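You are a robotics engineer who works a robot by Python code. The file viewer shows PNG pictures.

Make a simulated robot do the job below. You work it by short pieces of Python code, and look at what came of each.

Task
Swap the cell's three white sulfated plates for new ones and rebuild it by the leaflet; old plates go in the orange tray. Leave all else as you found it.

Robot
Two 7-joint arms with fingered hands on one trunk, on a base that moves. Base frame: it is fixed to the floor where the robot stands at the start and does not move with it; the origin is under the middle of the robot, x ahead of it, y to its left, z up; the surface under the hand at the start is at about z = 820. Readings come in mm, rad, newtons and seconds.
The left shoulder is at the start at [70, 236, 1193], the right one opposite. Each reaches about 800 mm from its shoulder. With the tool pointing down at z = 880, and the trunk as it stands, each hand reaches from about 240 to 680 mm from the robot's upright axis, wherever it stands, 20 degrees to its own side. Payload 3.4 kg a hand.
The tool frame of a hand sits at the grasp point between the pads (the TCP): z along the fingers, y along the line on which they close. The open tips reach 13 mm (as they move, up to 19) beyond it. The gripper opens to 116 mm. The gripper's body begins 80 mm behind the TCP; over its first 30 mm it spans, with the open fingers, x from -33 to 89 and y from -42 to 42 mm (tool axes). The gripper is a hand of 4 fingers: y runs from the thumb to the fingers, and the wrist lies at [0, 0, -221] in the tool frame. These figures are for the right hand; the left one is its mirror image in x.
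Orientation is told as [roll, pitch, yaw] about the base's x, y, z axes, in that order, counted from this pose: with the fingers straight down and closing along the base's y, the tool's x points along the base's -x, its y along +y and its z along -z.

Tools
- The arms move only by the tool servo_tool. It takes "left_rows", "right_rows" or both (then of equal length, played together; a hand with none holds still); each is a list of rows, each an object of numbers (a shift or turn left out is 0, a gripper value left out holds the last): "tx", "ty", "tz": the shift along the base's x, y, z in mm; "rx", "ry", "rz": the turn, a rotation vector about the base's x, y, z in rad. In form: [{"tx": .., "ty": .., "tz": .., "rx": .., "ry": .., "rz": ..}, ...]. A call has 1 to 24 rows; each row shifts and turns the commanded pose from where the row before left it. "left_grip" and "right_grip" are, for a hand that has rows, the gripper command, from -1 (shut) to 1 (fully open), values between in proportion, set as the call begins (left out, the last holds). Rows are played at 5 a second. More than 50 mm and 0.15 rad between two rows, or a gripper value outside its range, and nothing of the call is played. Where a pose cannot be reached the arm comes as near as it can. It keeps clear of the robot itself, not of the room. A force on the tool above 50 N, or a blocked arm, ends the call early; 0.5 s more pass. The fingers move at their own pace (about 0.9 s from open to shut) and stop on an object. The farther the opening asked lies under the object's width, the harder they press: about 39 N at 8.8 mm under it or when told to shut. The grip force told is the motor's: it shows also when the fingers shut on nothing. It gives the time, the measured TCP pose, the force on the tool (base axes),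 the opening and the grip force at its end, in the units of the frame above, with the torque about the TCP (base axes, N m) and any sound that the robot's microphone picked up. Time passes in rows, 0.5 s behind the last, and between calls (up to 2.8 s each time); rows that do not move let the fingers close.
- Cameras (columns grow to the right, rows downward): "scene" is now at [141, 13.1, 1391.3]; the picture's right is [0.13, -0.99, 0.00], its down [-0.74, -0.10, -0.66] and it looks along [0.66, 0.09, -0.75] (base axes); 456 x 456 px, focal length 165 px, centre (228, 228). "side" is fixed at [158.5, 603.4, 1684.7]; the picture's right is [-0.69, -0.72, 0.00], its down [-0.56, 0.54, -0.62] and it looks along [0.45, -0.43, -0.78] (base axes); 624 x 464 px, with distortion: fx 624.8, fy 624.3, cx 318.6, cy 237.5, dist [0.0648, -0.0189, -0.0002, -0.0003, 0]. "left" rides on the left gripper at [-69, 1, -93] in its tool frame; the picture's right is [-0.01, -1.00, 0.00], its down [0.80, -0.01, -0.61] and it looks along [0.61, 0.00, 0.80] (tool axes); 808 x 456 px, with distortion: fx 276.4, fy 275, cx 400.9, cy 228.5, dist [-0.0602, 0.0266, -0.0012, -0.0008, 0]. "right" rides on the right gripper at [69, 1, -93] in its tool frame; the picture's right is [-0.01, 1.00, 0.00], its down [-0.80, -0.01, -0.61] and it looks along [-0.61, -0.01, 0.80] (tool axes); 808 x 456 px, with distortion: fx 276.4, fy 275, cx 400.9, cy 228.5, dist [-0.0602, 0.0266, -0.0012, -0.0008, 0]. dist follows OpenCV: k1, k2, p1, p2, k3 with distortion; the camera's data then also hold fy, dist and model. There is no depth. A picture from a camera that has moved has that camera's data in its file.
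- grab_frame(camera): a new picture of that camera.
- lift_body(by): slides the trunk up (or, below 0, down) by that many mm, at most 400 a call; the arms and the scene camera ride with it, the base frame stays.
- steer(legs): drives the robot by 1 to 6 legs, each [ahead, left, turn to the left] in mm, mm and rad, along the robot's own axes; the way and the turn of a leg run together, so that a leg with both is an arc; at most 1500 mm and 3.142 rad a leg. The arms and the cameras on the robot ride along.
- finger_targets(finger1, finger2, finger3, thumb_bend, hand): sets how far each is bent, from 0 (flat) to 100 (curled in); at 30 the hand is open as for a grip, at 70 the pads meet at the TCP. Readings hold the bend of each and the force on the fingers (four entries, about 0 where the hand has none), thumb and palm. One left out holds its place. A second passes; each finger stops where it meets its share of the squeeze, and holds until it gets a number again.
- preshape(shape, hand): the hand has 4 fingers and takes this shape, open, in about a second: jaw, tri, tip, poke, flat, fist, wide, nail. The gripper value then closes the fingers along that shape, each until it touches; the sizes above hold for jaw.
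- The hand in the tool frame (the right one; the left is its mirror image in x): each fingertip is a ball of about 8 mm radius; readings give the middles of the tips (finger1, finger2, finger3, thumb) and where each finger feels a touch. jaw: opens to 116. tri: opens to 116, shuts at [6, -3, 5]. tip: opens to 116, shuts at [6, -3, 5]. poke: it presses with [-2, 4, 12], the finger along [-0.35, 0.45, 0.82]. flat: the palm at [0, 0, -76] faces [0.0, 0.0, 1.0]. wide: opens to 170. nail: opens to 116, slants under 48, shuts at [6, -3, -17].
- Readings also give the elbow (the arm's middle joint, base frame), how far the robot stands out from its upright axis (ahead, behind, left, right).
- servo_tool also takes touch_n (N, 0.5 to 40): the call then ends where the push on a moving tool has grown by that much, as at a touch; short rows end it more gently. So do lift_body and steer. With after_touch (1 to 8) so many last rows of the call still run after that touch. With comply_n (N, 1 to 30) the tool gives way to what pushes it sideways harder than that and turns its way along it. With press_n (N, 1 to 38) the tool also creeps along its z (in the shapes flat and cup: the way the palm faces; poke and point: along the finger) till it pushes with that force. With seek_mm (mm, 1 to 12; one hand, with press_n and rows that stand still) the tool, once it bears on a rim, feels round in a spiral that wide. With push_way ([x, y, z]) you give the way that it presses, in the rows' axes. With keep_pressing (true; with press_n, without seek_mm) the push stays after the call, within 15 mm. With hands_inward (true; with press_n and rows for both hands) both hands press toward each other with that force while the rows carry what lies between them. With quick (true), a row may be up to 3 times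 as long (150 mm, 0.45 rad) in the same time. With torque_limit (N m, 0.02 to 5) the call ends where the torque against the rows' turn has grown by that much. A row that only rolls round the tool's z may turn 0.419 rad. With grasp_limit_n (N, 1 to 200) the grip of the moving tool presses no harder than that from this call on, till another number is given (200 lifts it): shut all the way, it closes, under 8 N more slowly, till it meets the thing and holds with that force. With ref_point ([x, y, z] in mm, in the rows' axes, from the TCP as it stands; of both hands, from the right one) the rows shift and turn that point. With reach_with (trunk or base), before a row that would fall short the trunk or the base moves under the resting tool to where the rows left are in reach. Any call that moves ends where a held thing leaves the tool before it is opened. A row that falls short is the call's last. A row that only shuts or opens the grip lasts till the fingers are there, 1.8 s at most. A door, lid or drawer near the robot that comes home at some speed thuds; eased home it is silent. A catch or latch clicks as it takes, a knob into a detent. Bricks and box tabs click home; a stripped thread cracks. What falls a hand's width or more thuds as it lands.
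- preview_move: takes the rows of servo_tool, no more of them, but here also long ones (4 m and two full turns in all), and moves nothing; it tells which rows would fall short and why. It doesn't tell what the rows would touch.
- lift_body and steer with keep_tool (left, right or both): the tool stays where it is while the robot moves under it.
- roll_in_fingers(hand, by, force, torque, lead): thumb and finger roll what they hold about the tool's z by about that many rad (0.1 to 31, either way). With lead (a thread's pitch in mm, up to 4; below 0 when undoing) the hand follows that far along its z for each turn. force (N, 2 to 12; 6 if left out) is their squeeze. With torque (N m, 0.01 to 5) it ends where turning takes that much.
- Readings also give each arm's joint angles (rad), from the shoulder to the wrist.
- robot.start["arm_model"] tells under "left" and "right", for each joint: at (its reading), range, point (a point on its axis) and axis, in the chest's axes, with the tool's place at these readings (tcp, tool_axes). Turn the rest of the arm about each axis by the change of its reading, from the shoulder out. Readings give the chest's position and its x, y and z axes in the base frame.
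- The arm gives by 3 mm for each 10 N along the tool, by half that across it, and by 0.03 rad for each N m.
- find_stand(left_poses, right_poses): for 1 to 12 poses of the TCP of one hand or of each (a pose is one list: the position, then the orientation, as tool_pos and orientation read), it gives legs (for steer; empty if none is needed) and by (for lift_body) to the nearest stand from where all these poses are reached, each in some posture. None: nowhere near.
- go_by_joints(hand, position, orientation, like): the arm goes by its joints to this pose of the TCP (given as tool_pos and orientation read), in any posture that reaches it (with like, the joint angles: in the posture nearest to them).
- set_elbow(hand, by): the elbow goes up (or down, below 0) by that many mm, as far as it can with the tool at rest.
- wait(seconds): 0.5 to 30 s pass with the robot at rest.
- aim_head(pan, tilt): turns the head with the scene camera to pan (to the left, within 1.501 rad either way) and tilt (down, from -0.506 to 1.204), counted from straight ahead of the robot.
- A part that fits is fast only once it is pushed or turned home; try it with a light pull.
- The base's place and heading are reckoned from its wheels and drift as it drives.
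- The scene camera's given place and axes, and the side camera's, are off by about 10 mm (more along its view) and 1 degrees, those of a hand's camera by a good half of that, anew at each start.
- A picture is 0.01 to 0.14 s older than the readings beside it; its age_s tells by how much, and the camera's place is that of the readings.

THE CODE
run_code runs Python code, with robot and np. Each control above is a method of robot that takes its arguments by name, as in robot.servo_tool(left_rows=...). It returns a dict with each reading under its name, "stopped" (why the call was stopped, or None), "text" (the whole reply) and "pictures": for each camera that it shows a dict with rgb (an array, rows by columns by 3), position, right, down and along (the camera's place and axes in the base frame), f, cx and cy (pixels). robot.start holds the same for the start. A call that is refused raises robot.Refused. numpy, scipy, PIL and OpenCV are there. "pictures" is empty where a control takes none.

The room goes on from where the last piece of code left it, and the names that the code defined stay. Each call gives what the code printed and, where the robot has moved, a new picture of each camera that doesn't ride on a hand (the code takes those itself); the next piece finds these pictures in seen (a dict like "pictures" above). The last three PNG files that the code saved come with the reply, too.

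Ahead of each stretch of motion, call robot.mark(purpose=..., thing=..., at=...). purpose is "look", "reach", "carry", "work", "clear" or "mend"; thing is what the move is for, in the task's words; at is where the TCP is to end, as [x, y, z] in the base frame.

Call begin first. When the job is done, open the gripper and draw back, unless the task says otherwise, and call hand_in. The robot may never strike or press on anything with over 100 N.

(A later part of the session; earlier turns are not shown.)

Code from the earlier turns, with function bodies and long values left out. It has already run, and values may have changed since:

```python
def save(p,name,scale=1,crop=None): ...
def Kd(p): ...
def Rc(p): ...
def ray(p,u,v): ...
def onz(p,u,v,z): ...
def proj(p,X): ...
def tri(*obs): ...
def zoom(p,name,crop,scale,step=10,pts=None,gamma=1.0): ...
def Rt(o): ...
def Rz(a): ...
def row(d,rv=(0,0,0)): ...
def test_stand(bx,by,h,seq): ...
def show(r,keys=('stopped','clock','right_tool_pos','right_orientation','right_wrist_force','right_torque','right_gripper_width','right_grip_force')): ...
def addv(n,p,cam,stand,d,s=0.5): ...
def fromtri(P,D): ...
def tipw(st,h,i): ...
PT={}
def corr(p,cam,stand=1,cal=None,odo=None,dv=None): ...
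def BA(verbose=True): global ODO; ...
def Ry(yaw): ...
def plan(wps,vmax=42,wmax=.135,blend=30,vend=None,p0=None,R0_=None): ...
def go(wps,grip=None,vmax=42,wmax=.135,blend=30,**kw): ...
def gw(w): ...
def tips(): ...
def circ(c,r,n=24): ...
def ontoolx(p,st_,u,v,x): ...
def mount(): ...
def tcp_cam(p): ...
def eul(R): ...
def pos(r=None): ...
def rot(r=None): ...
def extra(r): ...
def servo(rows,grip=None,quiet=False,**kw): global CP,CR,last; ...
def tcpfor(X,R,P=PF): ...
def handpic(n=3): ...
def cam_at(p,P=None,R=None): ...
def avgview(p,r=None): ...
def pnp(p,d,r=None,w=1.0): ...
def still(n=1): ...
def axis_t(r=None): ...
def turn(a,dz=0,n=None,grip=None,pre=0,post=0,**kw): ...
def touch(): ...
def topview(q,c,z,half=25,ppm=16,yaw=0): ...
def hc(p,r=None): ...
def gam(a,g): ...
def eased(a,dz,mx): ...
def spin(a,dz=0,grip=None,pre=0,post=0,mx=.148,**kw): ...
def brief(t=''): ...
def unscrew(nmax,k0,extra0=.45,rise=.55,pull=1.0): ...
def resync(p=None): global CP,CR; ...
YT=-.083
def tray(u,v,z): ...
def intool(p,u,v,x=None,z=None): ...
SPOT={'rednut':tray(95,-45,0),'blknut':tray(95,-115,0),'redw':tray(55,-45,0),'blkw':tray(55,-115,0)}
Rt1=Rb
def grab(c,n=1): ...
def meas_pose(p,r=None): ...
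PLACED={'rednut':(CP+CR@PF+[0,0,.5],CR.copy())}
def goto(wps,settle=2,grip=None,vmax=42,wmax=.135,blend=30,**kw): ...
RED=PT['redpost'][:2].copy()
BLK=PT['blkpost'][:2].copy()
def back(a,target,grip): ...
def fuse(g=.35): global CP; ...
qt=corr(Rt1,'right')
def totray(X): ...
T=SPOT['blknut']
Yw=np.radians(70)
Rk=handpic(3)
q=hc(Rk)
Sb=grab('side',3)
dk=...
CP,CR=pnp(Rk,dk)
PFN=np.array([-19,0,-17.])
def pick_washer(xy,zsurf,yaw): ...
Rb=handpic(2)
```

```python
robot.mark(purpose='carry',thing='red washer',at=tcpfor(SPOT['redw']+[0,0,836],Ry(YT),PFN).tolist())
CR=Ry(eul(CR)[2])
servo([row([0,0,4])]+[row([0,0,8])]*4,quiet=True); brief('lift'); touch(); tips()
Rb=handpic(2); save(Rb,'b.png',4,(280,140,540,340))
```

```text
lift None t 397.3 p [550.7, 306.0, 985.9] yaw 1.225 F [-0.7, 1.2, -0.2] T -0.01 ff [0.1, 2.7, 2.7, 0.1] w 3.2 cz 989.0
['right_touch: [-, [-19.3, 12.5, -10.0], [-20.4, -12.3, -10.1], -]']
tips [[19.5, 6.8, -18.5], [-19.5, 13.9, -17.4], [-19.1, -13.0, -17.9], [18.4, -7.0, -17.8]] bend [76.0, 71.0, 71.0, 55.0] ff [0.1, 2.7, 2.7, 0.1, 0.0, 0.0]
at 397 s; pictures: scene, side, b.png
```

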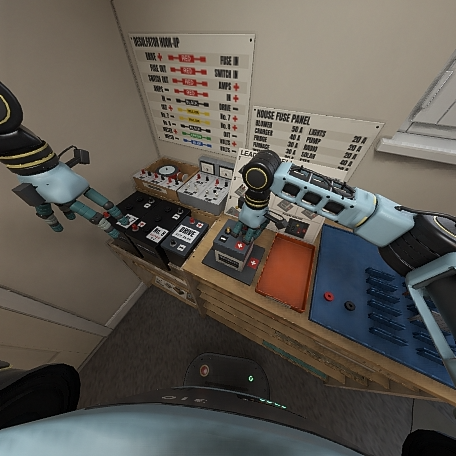

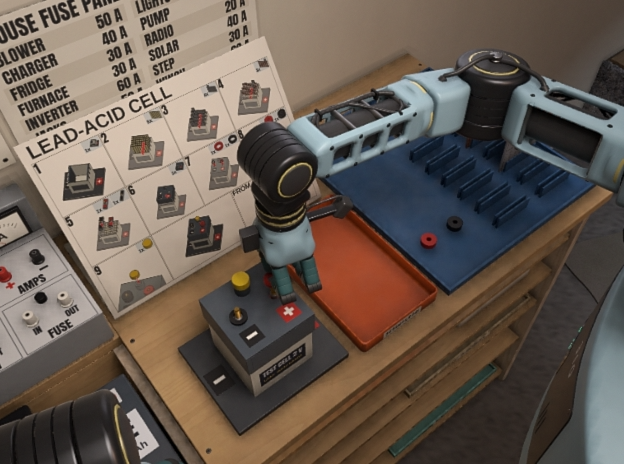

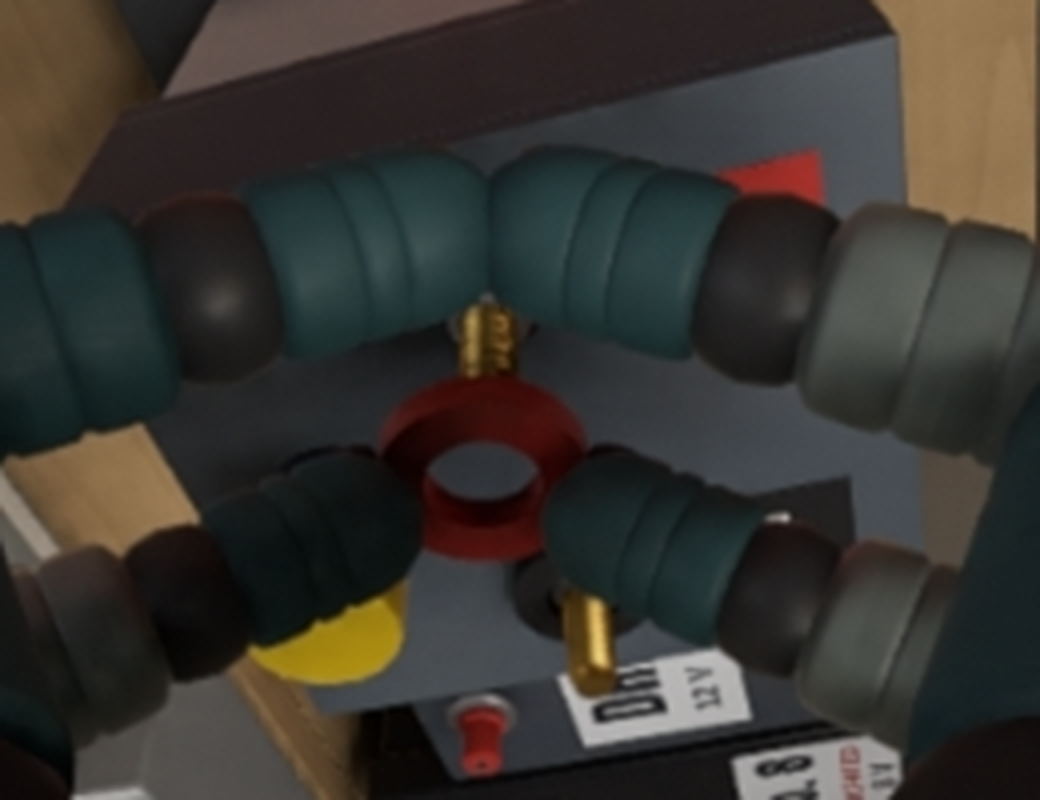

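```python
print('ring',intool(Rb,471,212,x=19),'washer centre',intool(Rb,400.6,258.5,z=-12))
SPOT['redw']=tray(200,-82,0); SPOT['blkw']=tray(165,-82,0)
def nail_lay(T):
    goto([(tcpfor(T+[0,0,1025],Ry(YT),PFN)*[0,0,1]+[pos()[0]+5,230,0],Ry((eul(CR)[2]+YT)*.6)),(tcpfor(T+[0,15,920],Ry(YT),PFN),Ry(YT)),(tcpfor(T+[0,0,846],Ry(YT),PFN),Ry(YT))],blend=50,settle=0,vmax=34)
    servo([row([0,0,-1.5])]*11,touch_n=2.5,quiet=True); brief('down'); touch()
robot.mark(purpose='carry',thing='red washer',at=tcpfor(SPOT['redw']+[0,0,836],Ry(YT),PFN).tolist())
nail_lay(SPOT['redw'])
Rb=handpic(2); save(Rb,'b.png',2)
```

```text
ring [ 19.          23.68033225 -27.80664758] washer centre [-16.72503412   0.41856417 -12.        ]
{'stopped': None, 'clock': 401.6, 'tool_pos': [609.1, -30.6, 828.4], 'orientation': [0.001, 0.004, -0.084], 'wrist_force': [-0.4, -0.3, 0.4], 'torque': [-0.03, -0.01, 0.0], 'gripper_width': 2.4, 'grip_force': 5.2}
   cmd [608.3 -29.4 829. ] [ 0.     0.    -0.083]
["stopped in row 9 (right hand): the force on the tool changed by as much as was asked; the commanded pose now lies on the row's line, as far along as the tool got"]
down stopped in row 9 (right hand): the force on the tool changed by as much as was asked; the commanded pose now lies on the row's line, as far along as the tool got t 404.0 p [608.8, -28.6, 820.6] yaw -0.084 F [0.6, 0.4, 1.8] T 0.001 ff [0.0, 0.4, 0.4, 0.1] w 0.0 cz 820.6
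['right_touch: [-, [-19.0, 6.9, -11.8], [-14.9, -6.9, -11.0], -]']
at 404 s; pictures: scene, side, b.png
```

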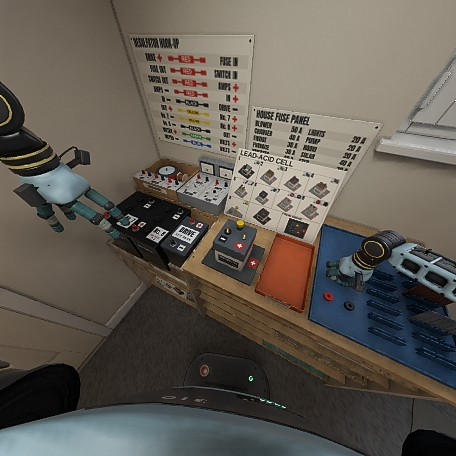

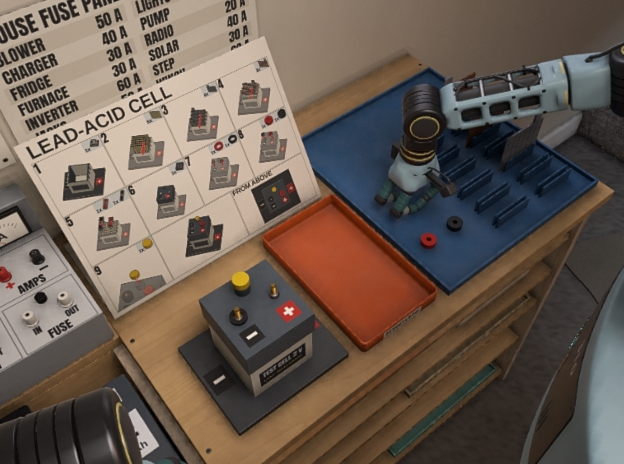

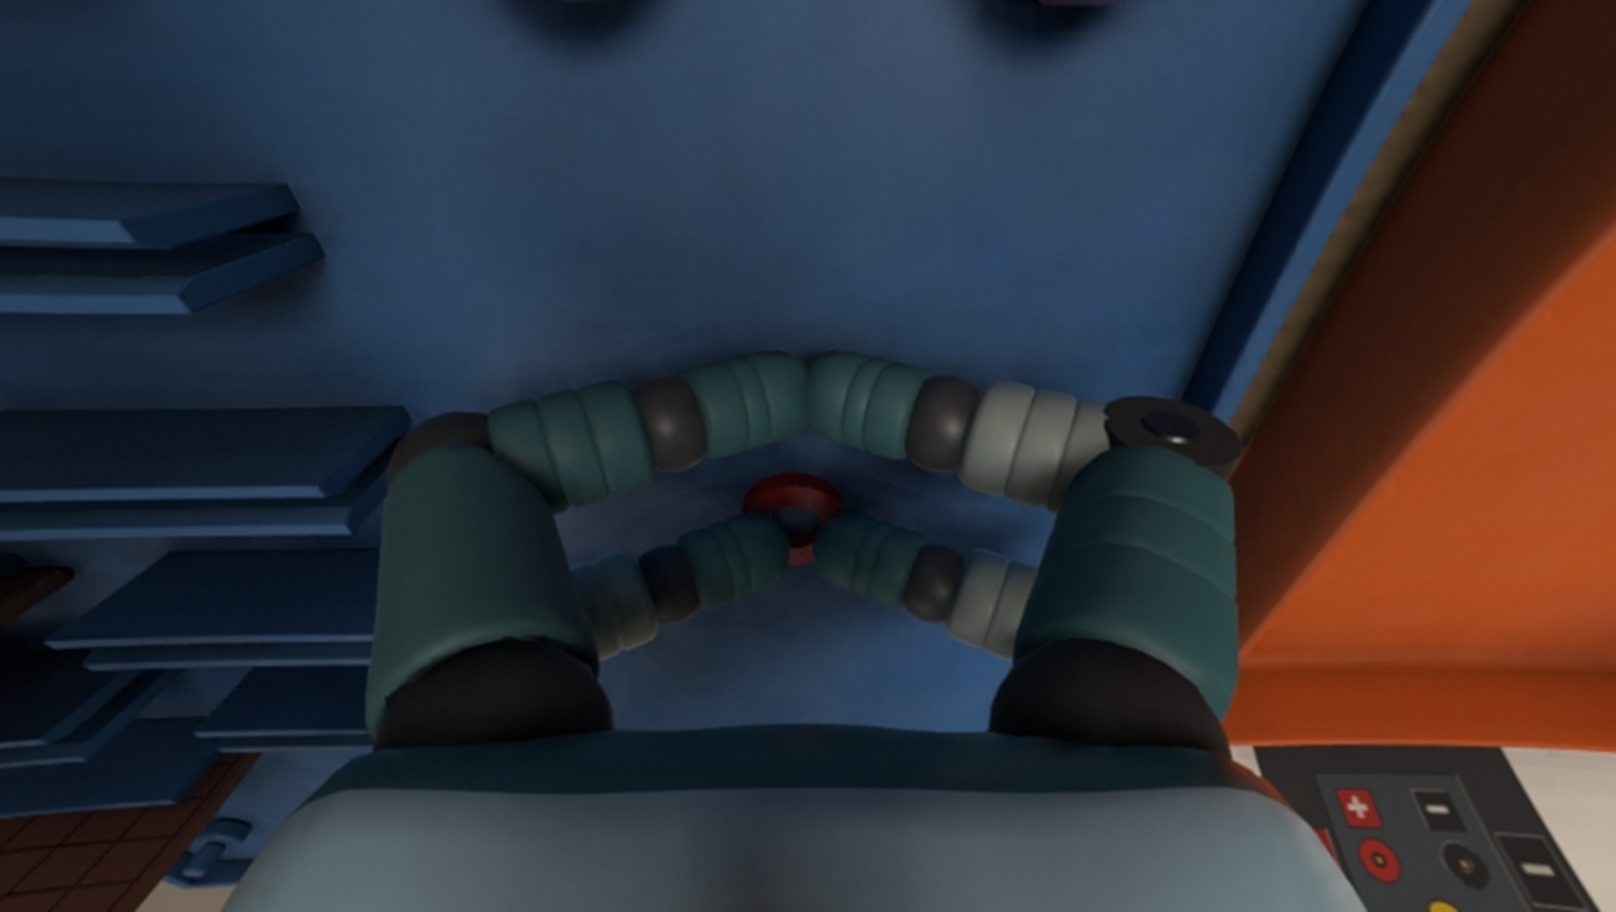

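```python
resync(Rb)
robot.mark(purpose='clear',thing='red washer',at=(pos()+[0,0,30]).tolist())
servo([row([0,0,3]),row([0,0,8])],quiet=True)
Ywb=np.radians(-80)
robot.mark(purpose='reach',thing='black washer',at=tcpfor([*BLK,968],Ry(Ywb),PFN).tolist())
goto([(pos()+[0,0,60],Ry(YT)),([565,200,1020],Ry(-.8)),(tcpfor([*BLK,1045],Ry(Ywb),PFN),Ry(Ywb)),(tcpfor([*BLK,1005],Ry(Ywb),PFN),Ry(Ywb))],blend=40,grip=gw(36))
Rk=handpic(3); q=hc(Rk)
zoom(Rk,'a.png',(250,60,560,330),4.5,gamma=.7,pts=np.vstack([proj(q,circ([*BLK,965],12.5,12)),proj(q,[PT[k] for k in ['redpost','blkpost','yellow','lid+','lid-','lidBL','lidFL']])]))
```

```text
{'stopped': None, 'clock': 409.2, 'tool_pos': [559.5, 404.6, 987.7], 'orientation': [0.0, -0.005, -1.395], 'wrist_force': [0.4, -0.5, -0.8], 'torque': [-0.02, 0.03, -0.01], 'gripper_width': 35.6, 'grip_force': 0.0}
   cmd [557.6 403.6 988. ] [ 0.     0.    -1.396]
at 409 s; pictures: scene, side, a.png
```

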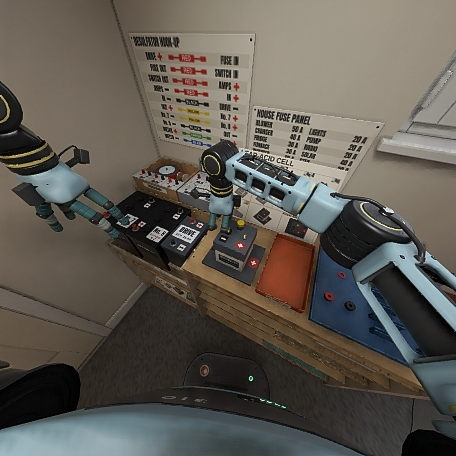

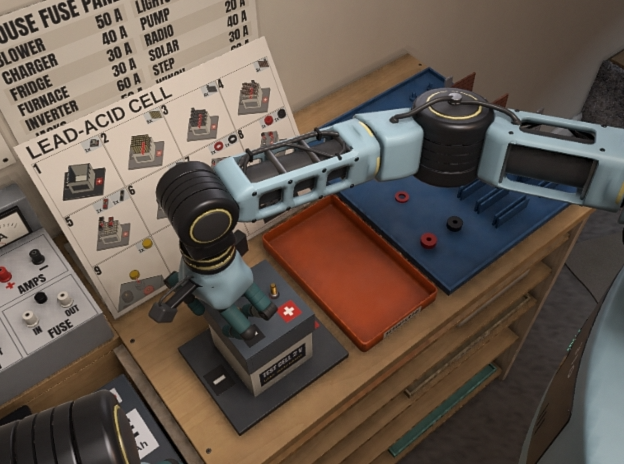

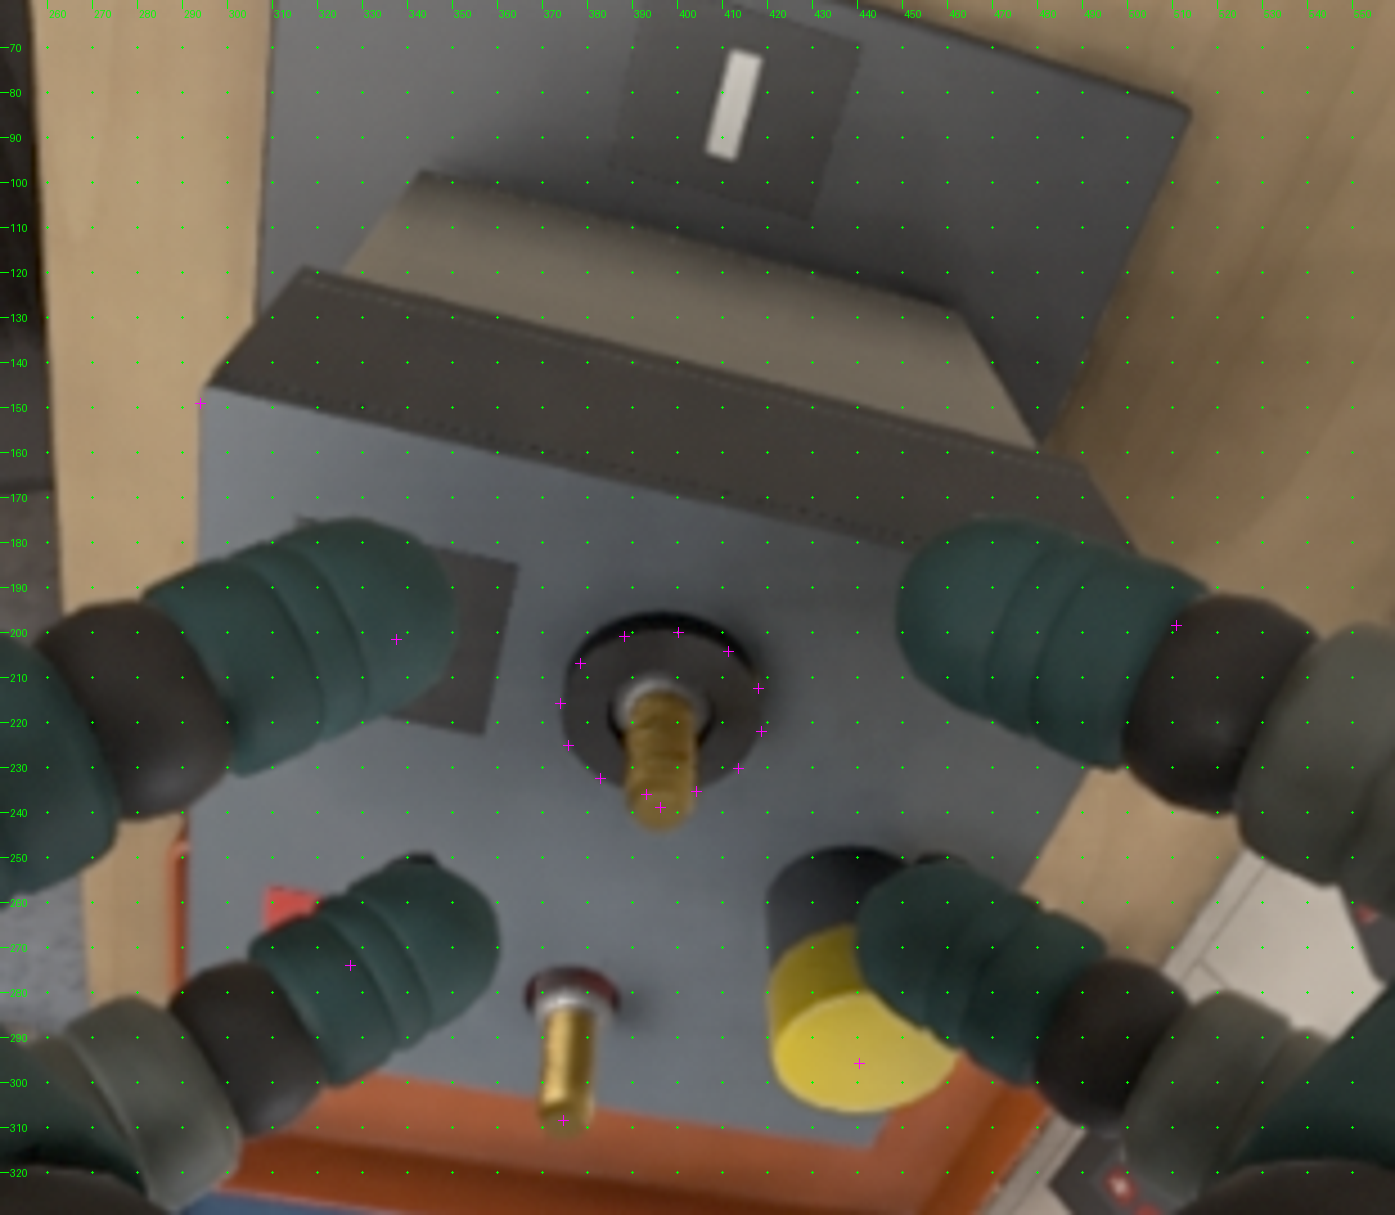

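```python
dk={'redpost':(375,308),'blkpost':(396,239),'yellow':(441.3,293.3),'base-':(412.4,82.7),'lidFL':(295.3,145)}
CP,CR=pnp(Rk,dk); print(CP,eul(CR))
go([(tcpfor([*BLK,961+10],Ry(Ywb),PFN),Ry(Ywb))],vmax=14)
servo(still(5),press_n=6,quiet=True); brief('down'); touch(); tips()
servo(still(5),grip=-1,press_n=6,grasp_limit_n=8,quiet=True); brief('shut'); touch(); tips()
CR=Ry(eul(CR)[2])
robot.mark(purpose='carry',thing='black washer',at=tcpfor(SPOT['blkw']+[0,0,836],Ry(YT),PFN).tolist())
servo([row([0,0,4]),row([0,0,8])],quiet=True); brief('lift'); touch(); tips()
Rb=handpic(1); save(Rb,'b.png',4,(280,140,540,340))
```

```text
pnp shift [-0.1168 -1.1305  0.2078  0.0006 -0.0001  0.0016] res 2.0
[559.16110995 403.10448445 987.41564615] [-0.00052837 -0.00449203 -1.39394639]
{'stopped': None, 'clock': 410.5, 'tool_pos': [555.4, 405.3, 950.9], 'orientation': [-0.005, 0.0, -1.402], 'wrist_force': [-0.2, -0.1, 1.3], 'torque': [0.01, 0.02, 0.01], 'gripper_width': 35.5, 'grip_force': 0.1}
   cmd [557.6 403.6 954. ] [ 0.     0.    -1.396]
down None t 411.8 p [555.4, 405.4, 950.7] yaw -1.402 F [0.1, 0.3, 6.7] T 0.037 ff [0.0, 2.1, 2.3, 0.0] w 34.9 cz 950.7
['right_touch: [-, [-18.2, 23.8, -8.1], [-18.4, -23.9, -7.8], [14.7, -24.1, -7.5]]']
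tips [[19.3, 24.9, -16.3], [-19.6, 24.4, -17.4], [-18.9, -24.7, -17.3], [19.4, -24.9, -16.7]] bend [61.0, 62.0, 61.0, 48.0] ff [0.0, 2.1, 2.3, 0.0, 2.3, 0.0]
shut None t 413.4 p [556.1, 406.3, 950.9] yaw -1.402 F [0.0, -0.9, 3.2] T 0.013 ff [0.0, 2.1, 1.9, 0.1] w 4.0 cz 950.9
['right_touch: [-, [-18.7, 14.3, -10.7], [-17.8, -14.3, -10.3], -]']
tips [[19.7, 8.0, -16.4], [-18.9, 17.1, -17.6], [-19.4, -18.7, -17.8], [19.6, -5.7, -16.8]] bend [75.0, 69.0, 69.0, 56.0] ff [0.0, 2.1, 1.9, 0.1, 0.1, 0.1]
lift None t 414.4 p [556.0, 405.1, 960.1] yaw -1.402 F [-0.1, -0.1, -0.2] T -0.008 ff [0.1, 3.5, 3.7, 0.0] w 3.3 cz 962.9
['right_touch: [-, [-19.1, 12.4, -9.5], [-19.8, -11.7, -11.1], -]']
tips [[18.9, 6.8, -18.3], [-19.1, 14.0, -18.8], [-18.8, -13.7, -19.6], [18.9, -4.5, -18.7]] bend [76.0, 72.0, 71.0, 55.0] ff [0.1, 3.5, 3.7, 0.0, 0.0, 0.0]
at 414 s; pictures: scene, side, b.png
```

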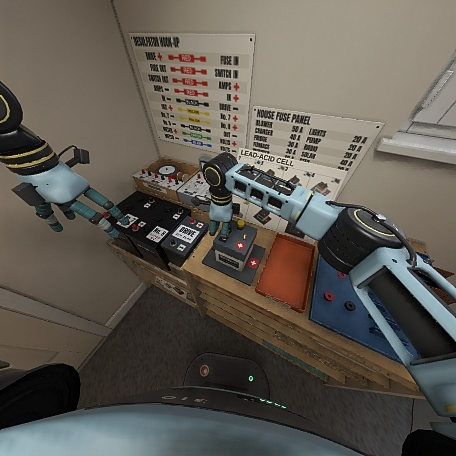

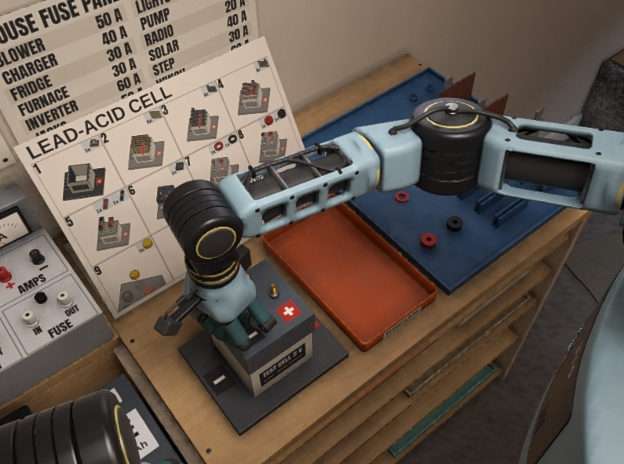

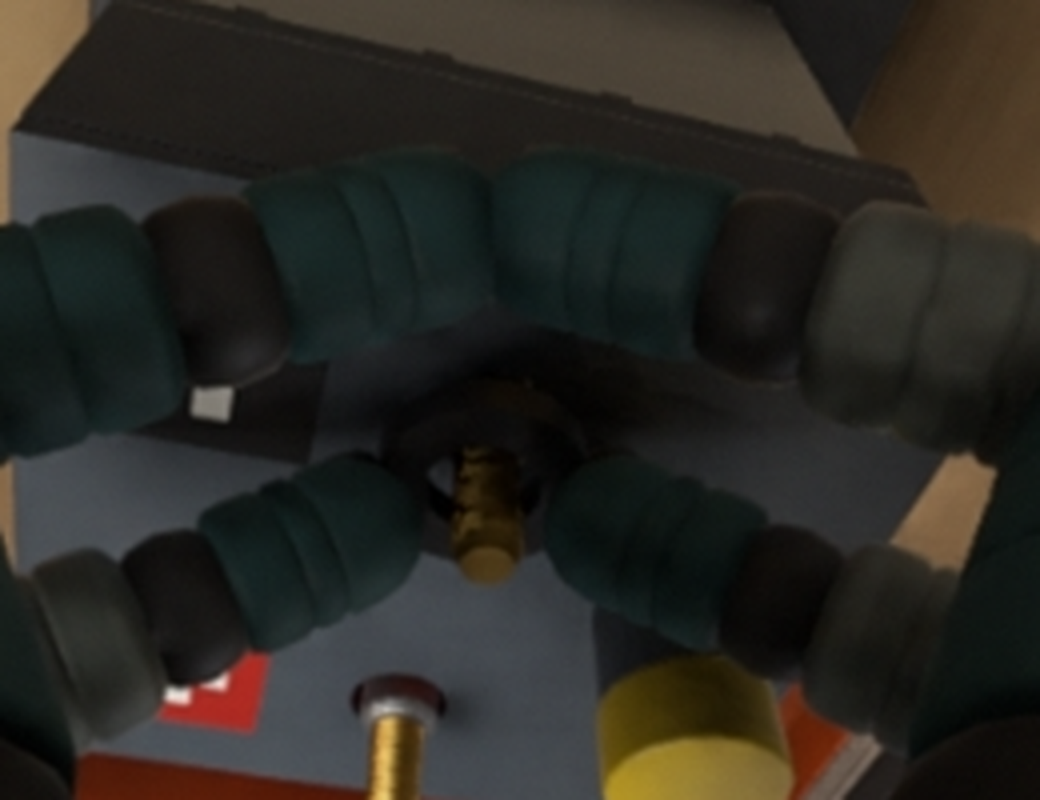

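```python
T=SPOT['blkw']
goto([(pos()+[0,0,42],Ry(-1.35)),([545,300,1010],Ry(-1.0)),([560,170,930],Ry(-.5)),(tcpfor(T+[0,10,880],Ry(YT),PFN),Ry(YT)),(tcpfor(T+[0,0,839.5],Ry(YT),PFN),Ry(YT))],blend=35,settle=1,vmax=[36,40,40,40,18])
touch(); tips()
Rb=handpic(2); save(Rb,'b.png',2)
```

```text
{'stopped': None, 'clock': 418.8, 'tool_pos': [574.1, -27.0, 821.8], 'orientation': [-0.004, 0.003, -0.083], 'wrist_force': [0.0, 0.9, 0.3], 'torque': [0.03, 0.04, 0.04], 'gripper_width': 2.0, 'grip_force': 8.5}
   cmd [573.4 -26.5 822.5] [ 0.     0.    -0.083]
['right_touch: [-, [-19.5, 12.0, -10.1], [-22.0, -11.2, -10.0], -]']
tips [[18.9, 6.8, -18.3], [-19.1, 14.0, -18.8], [-18.8, -13.7, -19.6], [19.6, -4.0, -17.9]] bend [76.0, 72.0, 72.0, 56.0] ff [0.0, 3.7, 3.8, 0.0, 0.0, 0.0]
at 419 s; pictures: scene, side, b.png
```

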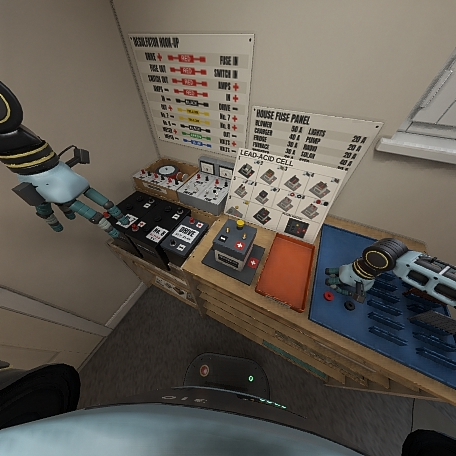

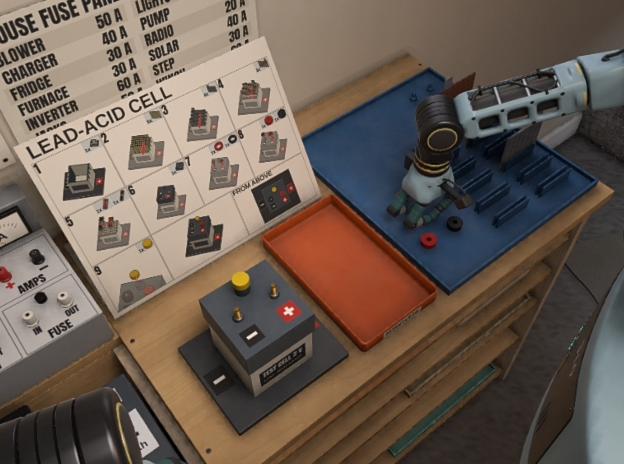

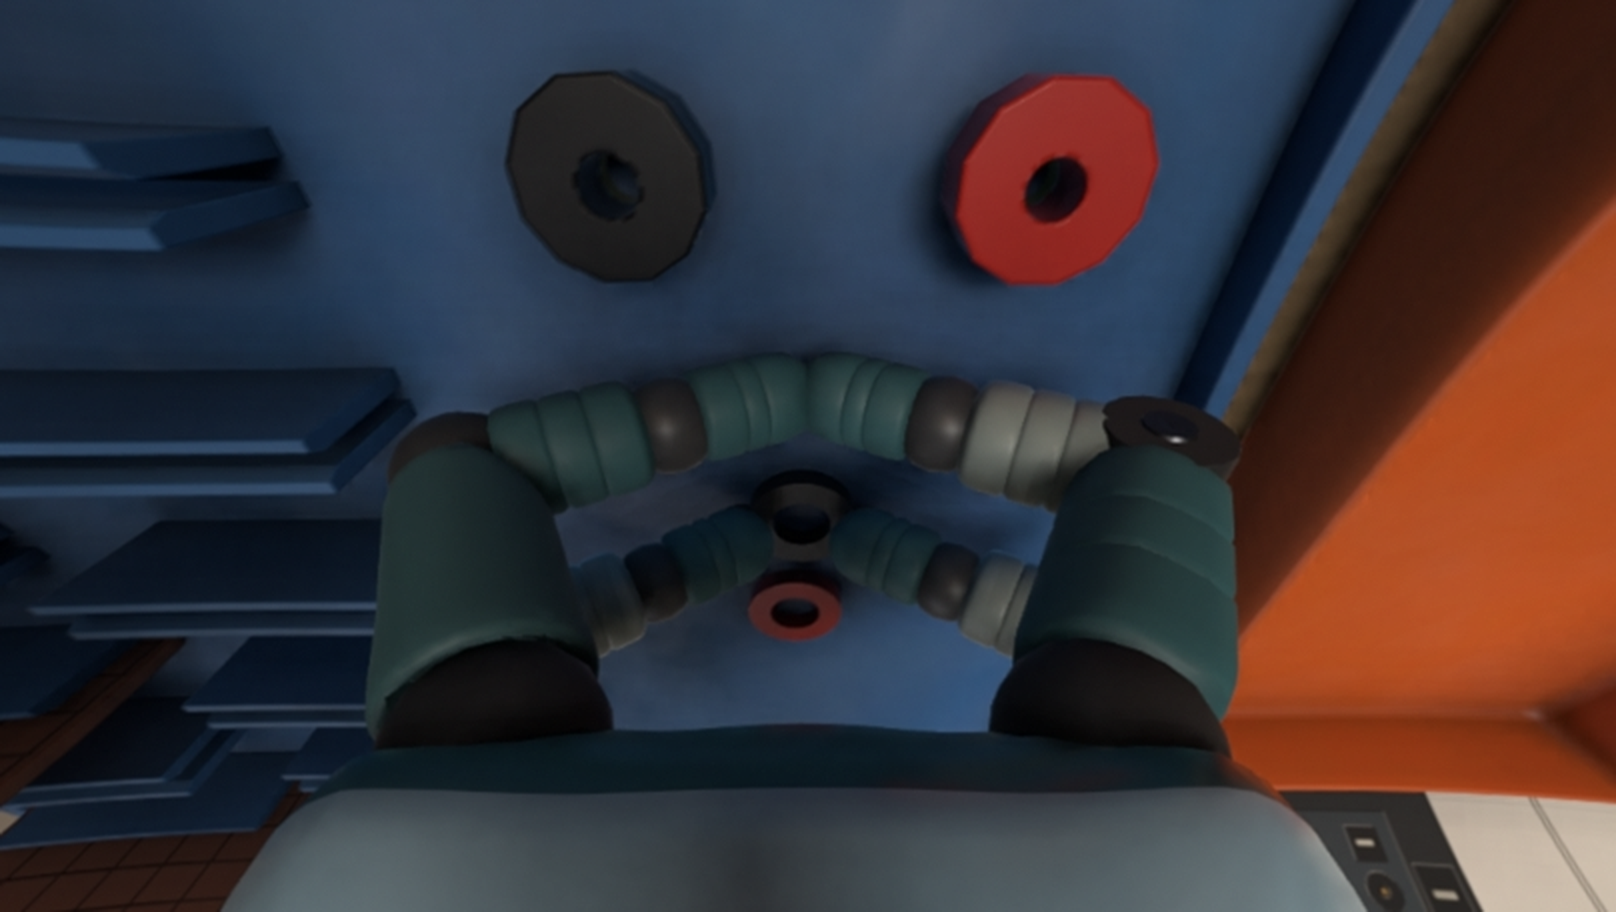

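```python
resync(Rb); Rtray=Rb; Rtrayq=hc(Rb)
print('red nut',onz(Rtrayq,528.5,93.5,840),'blk nut',onz(Rtrayq,303.8,91.5,840),'redw',onz(Rtrayq,397.3,305.5,831.5),'blkw',onz(Rtrayq,400.5,260,831.5))
robot.mark(purpose='clear',thing='black washer',at=(pos()+[0,0,30]).tolist())
servo(still(1),grip=gw(36),quiet=True)
LID=np.mean([PT[k] for k in ['lidFL','lidFR','lidBL','lidBR']],0); print(LID)
robot.mark(purpose='reach',thing='lid',at=[*LID[:2],955])
goto([(pos()+[0,0,70],Ry(YT)),([560,210,1025],Ry(YT)),([*LID[:2],1025],Ry(YT))],blend=45,settle=0)
last=robot.preshape(shape='wide',hand='right'); tips()
def gww(w): return float(np.clip(w/85.-1,-1,1))
goto([([*LID[:2],985],Ry(YT))],grip=gww(132),vmax=16); tips()
Rk=handpic(3); q=hc(Rk)
zoom(Rk,'a.png',(150,0,650,330),3,step=20,gamma=.7,pts=proj(q,[PT[k] for k in ['redpost','blkpost','yellow','lid+','lid-','lidBL','lidFL','lidFR','lidBR']]))
```

```text
red nut [524.69193528  14.45735136 840.        ] blk nut [518.62578321 -48.35980774 840.        ] redw [627.1889343  -32.94997404 831.5       ] blkw [593.72647404 -28.15263552 831.5       ]
[558.43296788 355.49304021 960.75193838]
{'stopped': None, 'clock': 423.7, 'tool_pos': [556.9, 354.7, 1023.5], 'orientation': [0.001, -0.003, -0.085], 'wrist_force': [-0.2, 0.6, -0.8], 'torque': [-0.01, 0.0, -0.01], 'gripper_width': 36.1, 'grip_force': 0.1}
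   cmd [ 558.4  355.5 1025. ] [ 0.     0.    -0.083]
tips [[18.9, 91.6, -10.8], [-18.8, 90.9, -11.2], [-18.9, -91.3, -11.0], [19.0, -92.1, -11.7]] bend [2.0, 1.0, 1.0, 6.0] ff [0.0, 0.0, 0.0, 0.0, 0.0, 0.0]
{'stopped': None, 'clock': 426.2, 'tool_pos': [556.1, 355.8, 984.4], 'orientation': [0.001, -0.003, -0.085], 'wrist_force': [-0.9, 0.0, 0.2], 'torque': [0.02, 0.0, 0.03], 'gripper_width': 129.5, 'grip_force': 0.0}
   cmd [558.4 355.5 985. ] [ 0.     0.    -0.083]
tips [[19.1, 73.2, -0.1], [-19.3, 73.4, 0.5], [-19.6, -74.3, -0.5], [18.7, -73.9, -0.2]] bend [23.0, 22.0, 22.0, 30.0] ff [0.1, 0.1, 0.0, 0.0, 0.1, 0.0]
at 426 s; pictures: scene, side, a.png
```

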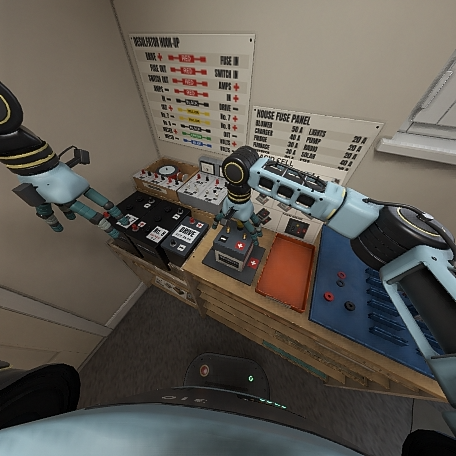

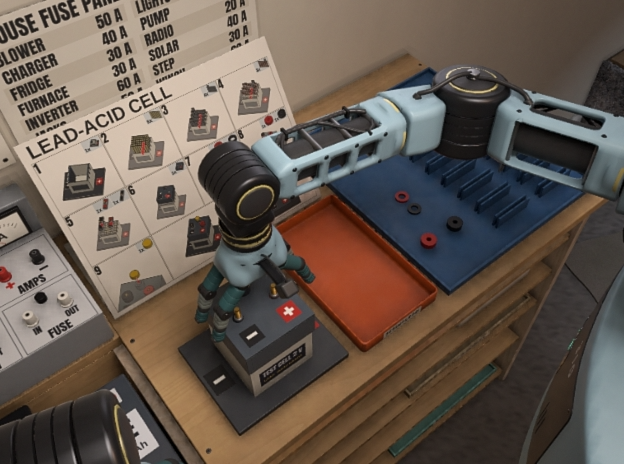

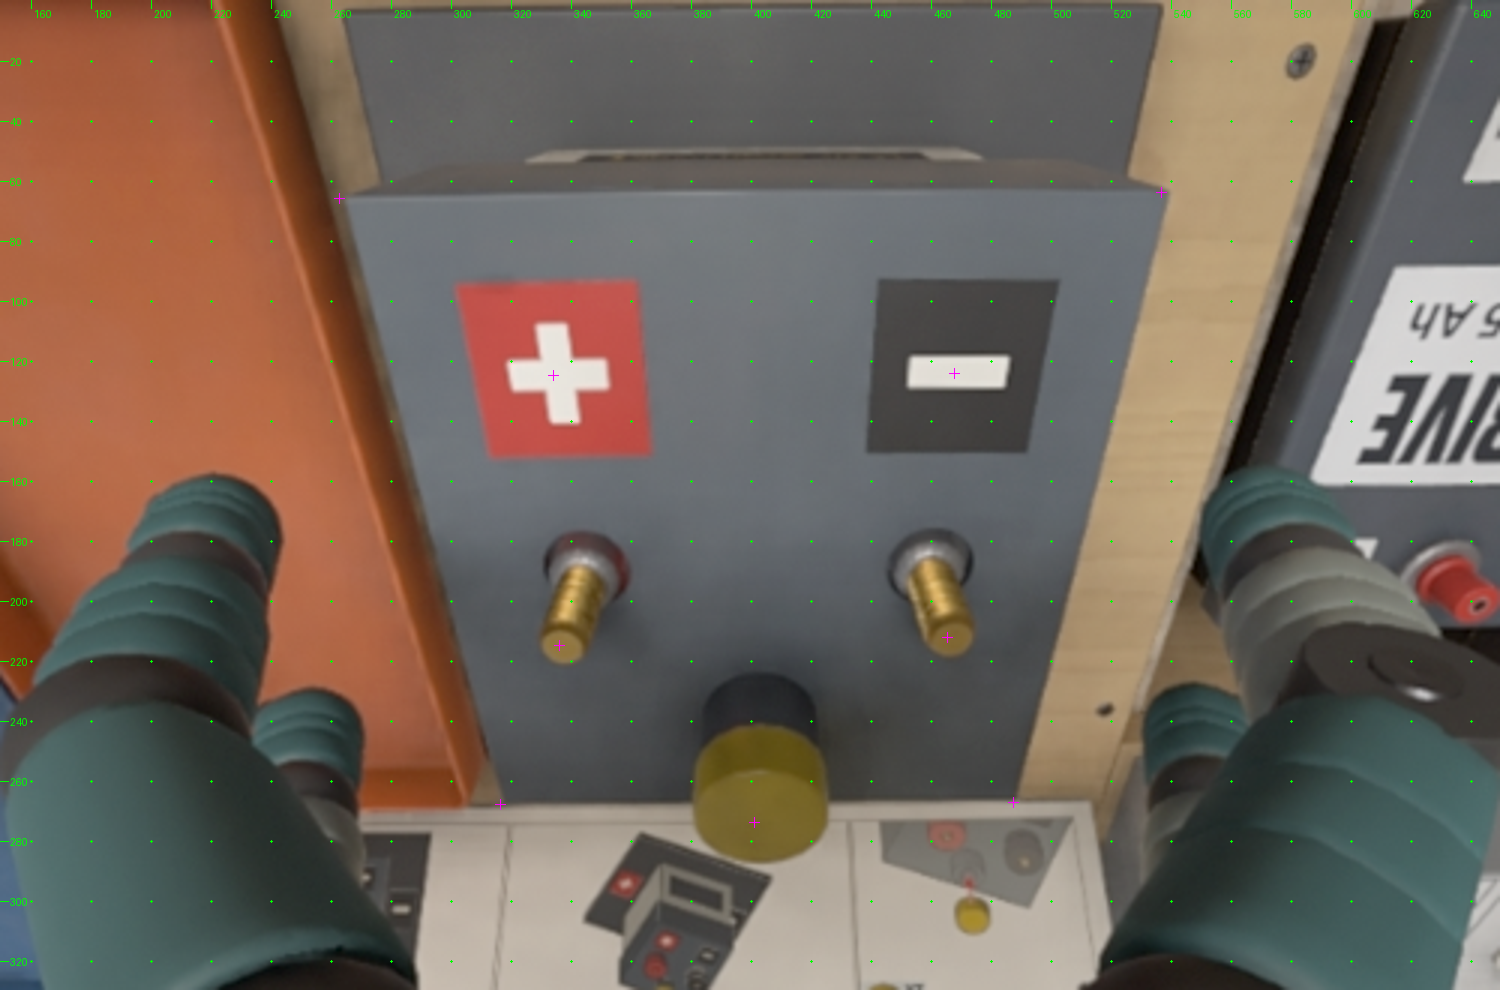

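```python
dk={'redpost':(337,215.3),'blkpost':(466.3,212),'yellow':(403.2,272),'lid+':(335.6,124.3),'lid-':(469,123.3),'lidFL':(539,62.7),'lidFR':(264.5,65),'lidBR':(317.3,267.3),'lidBL':(488.3,266.3),'screwF':(583,19.7),'screwB':(517.7,236),'baseFL':(537,1),'baseFR':(264.5,3)}
addv('Rl',avgview(Rk),'right',1,dk); Rlid=Rk
BA()
RED=PT['redpost'][:2].copy(); BLK=PT['blkpost'][:2].copy(); LID=np.mean([PT[k] for k in ['lidFL','lidFR','lidBL','lidBR']],0)
YC=np.mean([np.arctan2(*(PT[b]-PT[a])[1::-1]) for a,b in (('lidFR','lidBR'),('lidFL','lidBL'))]+[np.arctan2(*(PT[b]-PT[a])[1::-1])-np.pi/2 for a,b in (('lidFR','lidFL'),('lidBR','lidBL'))]); print(LID,YC)
CP,CR=pnp(Rk,dk); print(CP,eul(CR))
go([([*LID[:2],952],Ry(YC))],vmax=14,touch_n=8)
if not last['stopped']:
    servo(still(4),grip=gww(90),grasp_limit_n=28,quiet=True); brief('shut'); touch(); tips()
    Rlid2=handpic(2); save(Rlid2,'a.png',2); LIDPOSE=meas_pose(Rlid2); print(LIDPOSE[0],eul(LIDPOSE[1]),CP)
```

```text
cost 60.1 odo [-1.305  2.926 -0.003]
side [-2.8362 -4.8454  4.211   0.0038  0.012   0.0066]
scene [ 2.6294 -0.7076  4.5435  0.0036 -0.016   0.0003]
right [ 0.2052  5.6444 -8.0195 -0.0008 -0.0028  0.0008]
S {'trayFL': [1.2, -0.5], 'f1_2': [-0.9, -1.2]}
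R0 {'redpost': [-0.0, 1.4], 'baseFR': [1.1, -0.2]}
C0 {}
R1 {}
C1 {'lidFL': [-0.3, -1.2]}
R2 {'f3_2': [-1.1, 0.6]}
R3 {'f3_3': [-0.1, 1.2]}
Rk {}
Rw {'yellow': [-1.2, 0.4]}
Rl {}
{'base+': [552.8, 278.1, 834.1], 'base-': [565.2, 432.7, 834.0], 'baseBR': [633.7, 249.8, 833.8], 'baseFL': [483.5, 460.9, 833.7], 'baseFR': [466.9, 264.4, 833.5], 'blkpost': [561.0, 384.9, 982.2], 'caseFRb': [500.1, 308.0, 836.6], 'greylugL': [545.8, -283.8, 933.3], 'greylugR': [542.0, -297.9, 937.6], 'lid+': [522.2, 328.8, 960.8], 'lid-': [527.4, 388.5, 960.9], 'lidBL': [620.8, 406.3, 960.6], 'lidBR': [610.9, 295.4, 960.6], 'lidFL': [505.4, 415.5, 960.7], 'lidFR': [496.2, 305.1, 959.7], 'peg1': [800.3, -256.7, 830.8], 'redpost': [556.6, 325.6, 982.6], 'screwB': [717.2, 487.9, 821.3], 'screwF': [498.2, 504.4, 821.3], 'tableFR': [376.6, -333.0, 821.3], 'trayBL': [869.5, 33.3, 835.7], 'trayBR': [843.3, -356.4, 835.7], 'trayFL': [434.5, 66.7, 835.7], 'trayFR': [406.2, -320.3, 835.8], 'yellow': [591.7, 352.8, 988.0]}
[558.33994031 355.57470859 960.38295975] -0.08396497923483909
pnp shift [ 0.0127 -0.439  -0.005   0.0002 -0.0005 -0.0004] res 0.8
[557.00318771 354.50278317 984.48085437] [ 0.00014358 -0.00350736 -0.08533953]
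{'stopped': None, 'clock': 428.0, 'tool_pos': [557.1, 356.4, 951.9], 'orientation': [0.003, 0.002, -0.076], 'wrist_force': [0.6, -0.3, -0.5], 'torque': [-0.02, 0.02, -0.02], 'gripper_width': 129.2, 'grip_force': 0.2}
   cmd [558.3 355.6 952. ] [ 0.     0.    -0.084]
shut None t 429.6 p [557.3, 355.5, 954.4] yaw -0.076 F [-0.9, -0.9, 1.7] T 0.068 ff [31.8, 31.8, 29.7, 0.1] w 104.0 cz 952.0
['right_touch: [[19.0, 57.6, -5.7], [-18.8, 57.1, -6.2], [-18.9, -54.9, -5.7], [18.6, -55.1, -4.9]]']
tips [[19.0, 62.6, 4.4], [-19.0, 62.8, 3.2], [-19.2, -61.0, 5.2], [19.4, -59.2, 4.1]] bend [32.0, 32.0, 33.0, 35.0] ff [31.8, 31.8, 29.7, 0.1, 36.6, 0.0]
[557.5470713  355.36119129 953.62156781] [ 0.00762541 -0.00035694 -0.07584494] [558.33994031 355.57470859 952.        ]
at 430 s; pictures: scene, side, a.png
```

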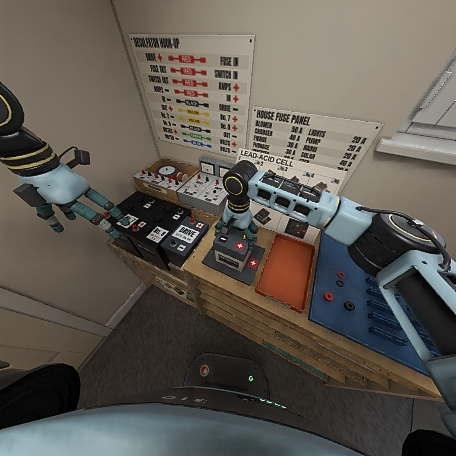

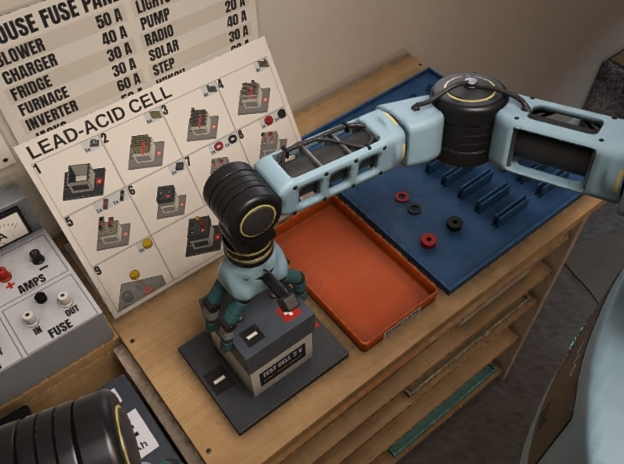

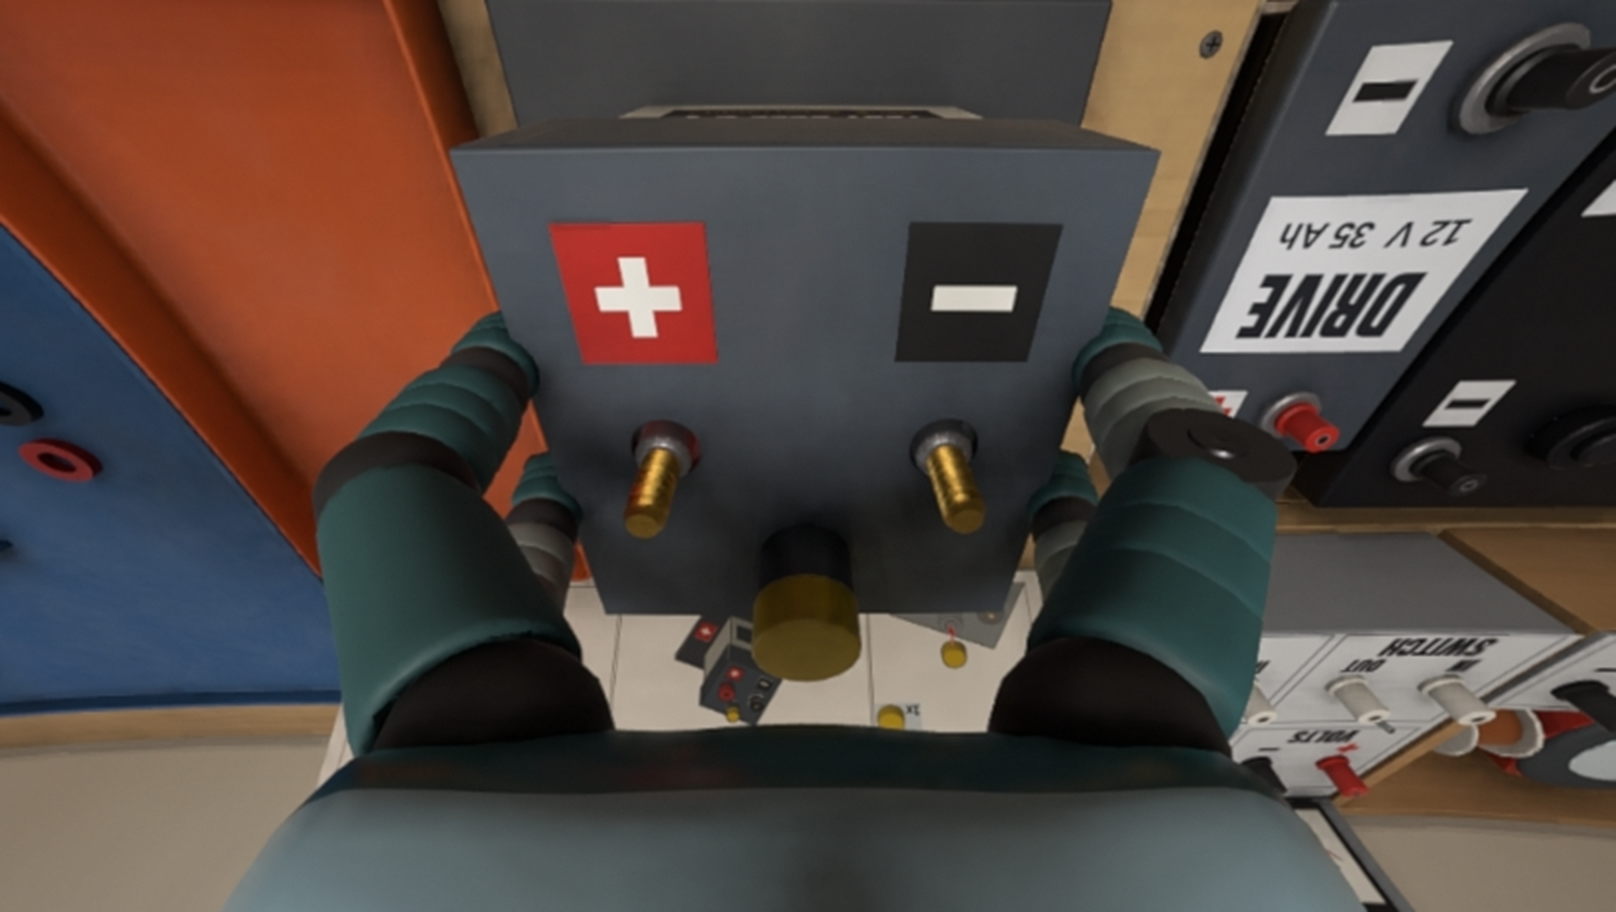

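```python
robot.mark(purpose='carry',thing='lid',at=[720,-35,850])
servo([row([0,0,1.5])]*5+[row([0,0,4])]*3,touch_n=20,quiet=True); brief('lift'); touch()
if not last['stopped'] and last['right_wrist_force'][2]>-5:
    go([(pos()+[0,0,52],None)],vmax=14); touch()
Rb=handpic(2); save(Rb,'a.png',2)
Sb=grab('side',3); zoom(Sb,'b.png',(170,200,360,420),5,gamma=.7)
```

```text
['heard: pop']
lift None t 431.7 p [558.5, 356.3, 970.9] yaw -0.077 F [0.1, 0.2, -1.5] T -0.004 ff [32.3, 31.8, 29.0, 0.0] w 103.4 cz 971.5
['right_touch: [[17.8, 56.6, -4.8], [-18.5, 57.1, -4.4], [-18.7, -55.1, -6.7], [18.8, -54.8, -5.0]]']
{'stopped': None, 'clock': 433.2, 'tool_pos': [558.1, 356.6, 1024.5], 'orientation': [0.003, 0.002, -0.077], 'wrist_force': [-0.4, 0.3, -1.6], 'torque': [0.01, -0.02, 0.03], 'gripper_width': 103.4, 'grip_force': 27.8}
   cmd [ 558.3  355.6 1023.5] [ 0.     0.    -0.084]
['right_touch: [[19.2, 56.8, -4.7], [-18.6, 57.7, -5.1], [-19.0, -55.4, -5.8], [19.1, -55.2, -5.5]]']
at 433 s; pictures: scene, side, a.png, b.png
```

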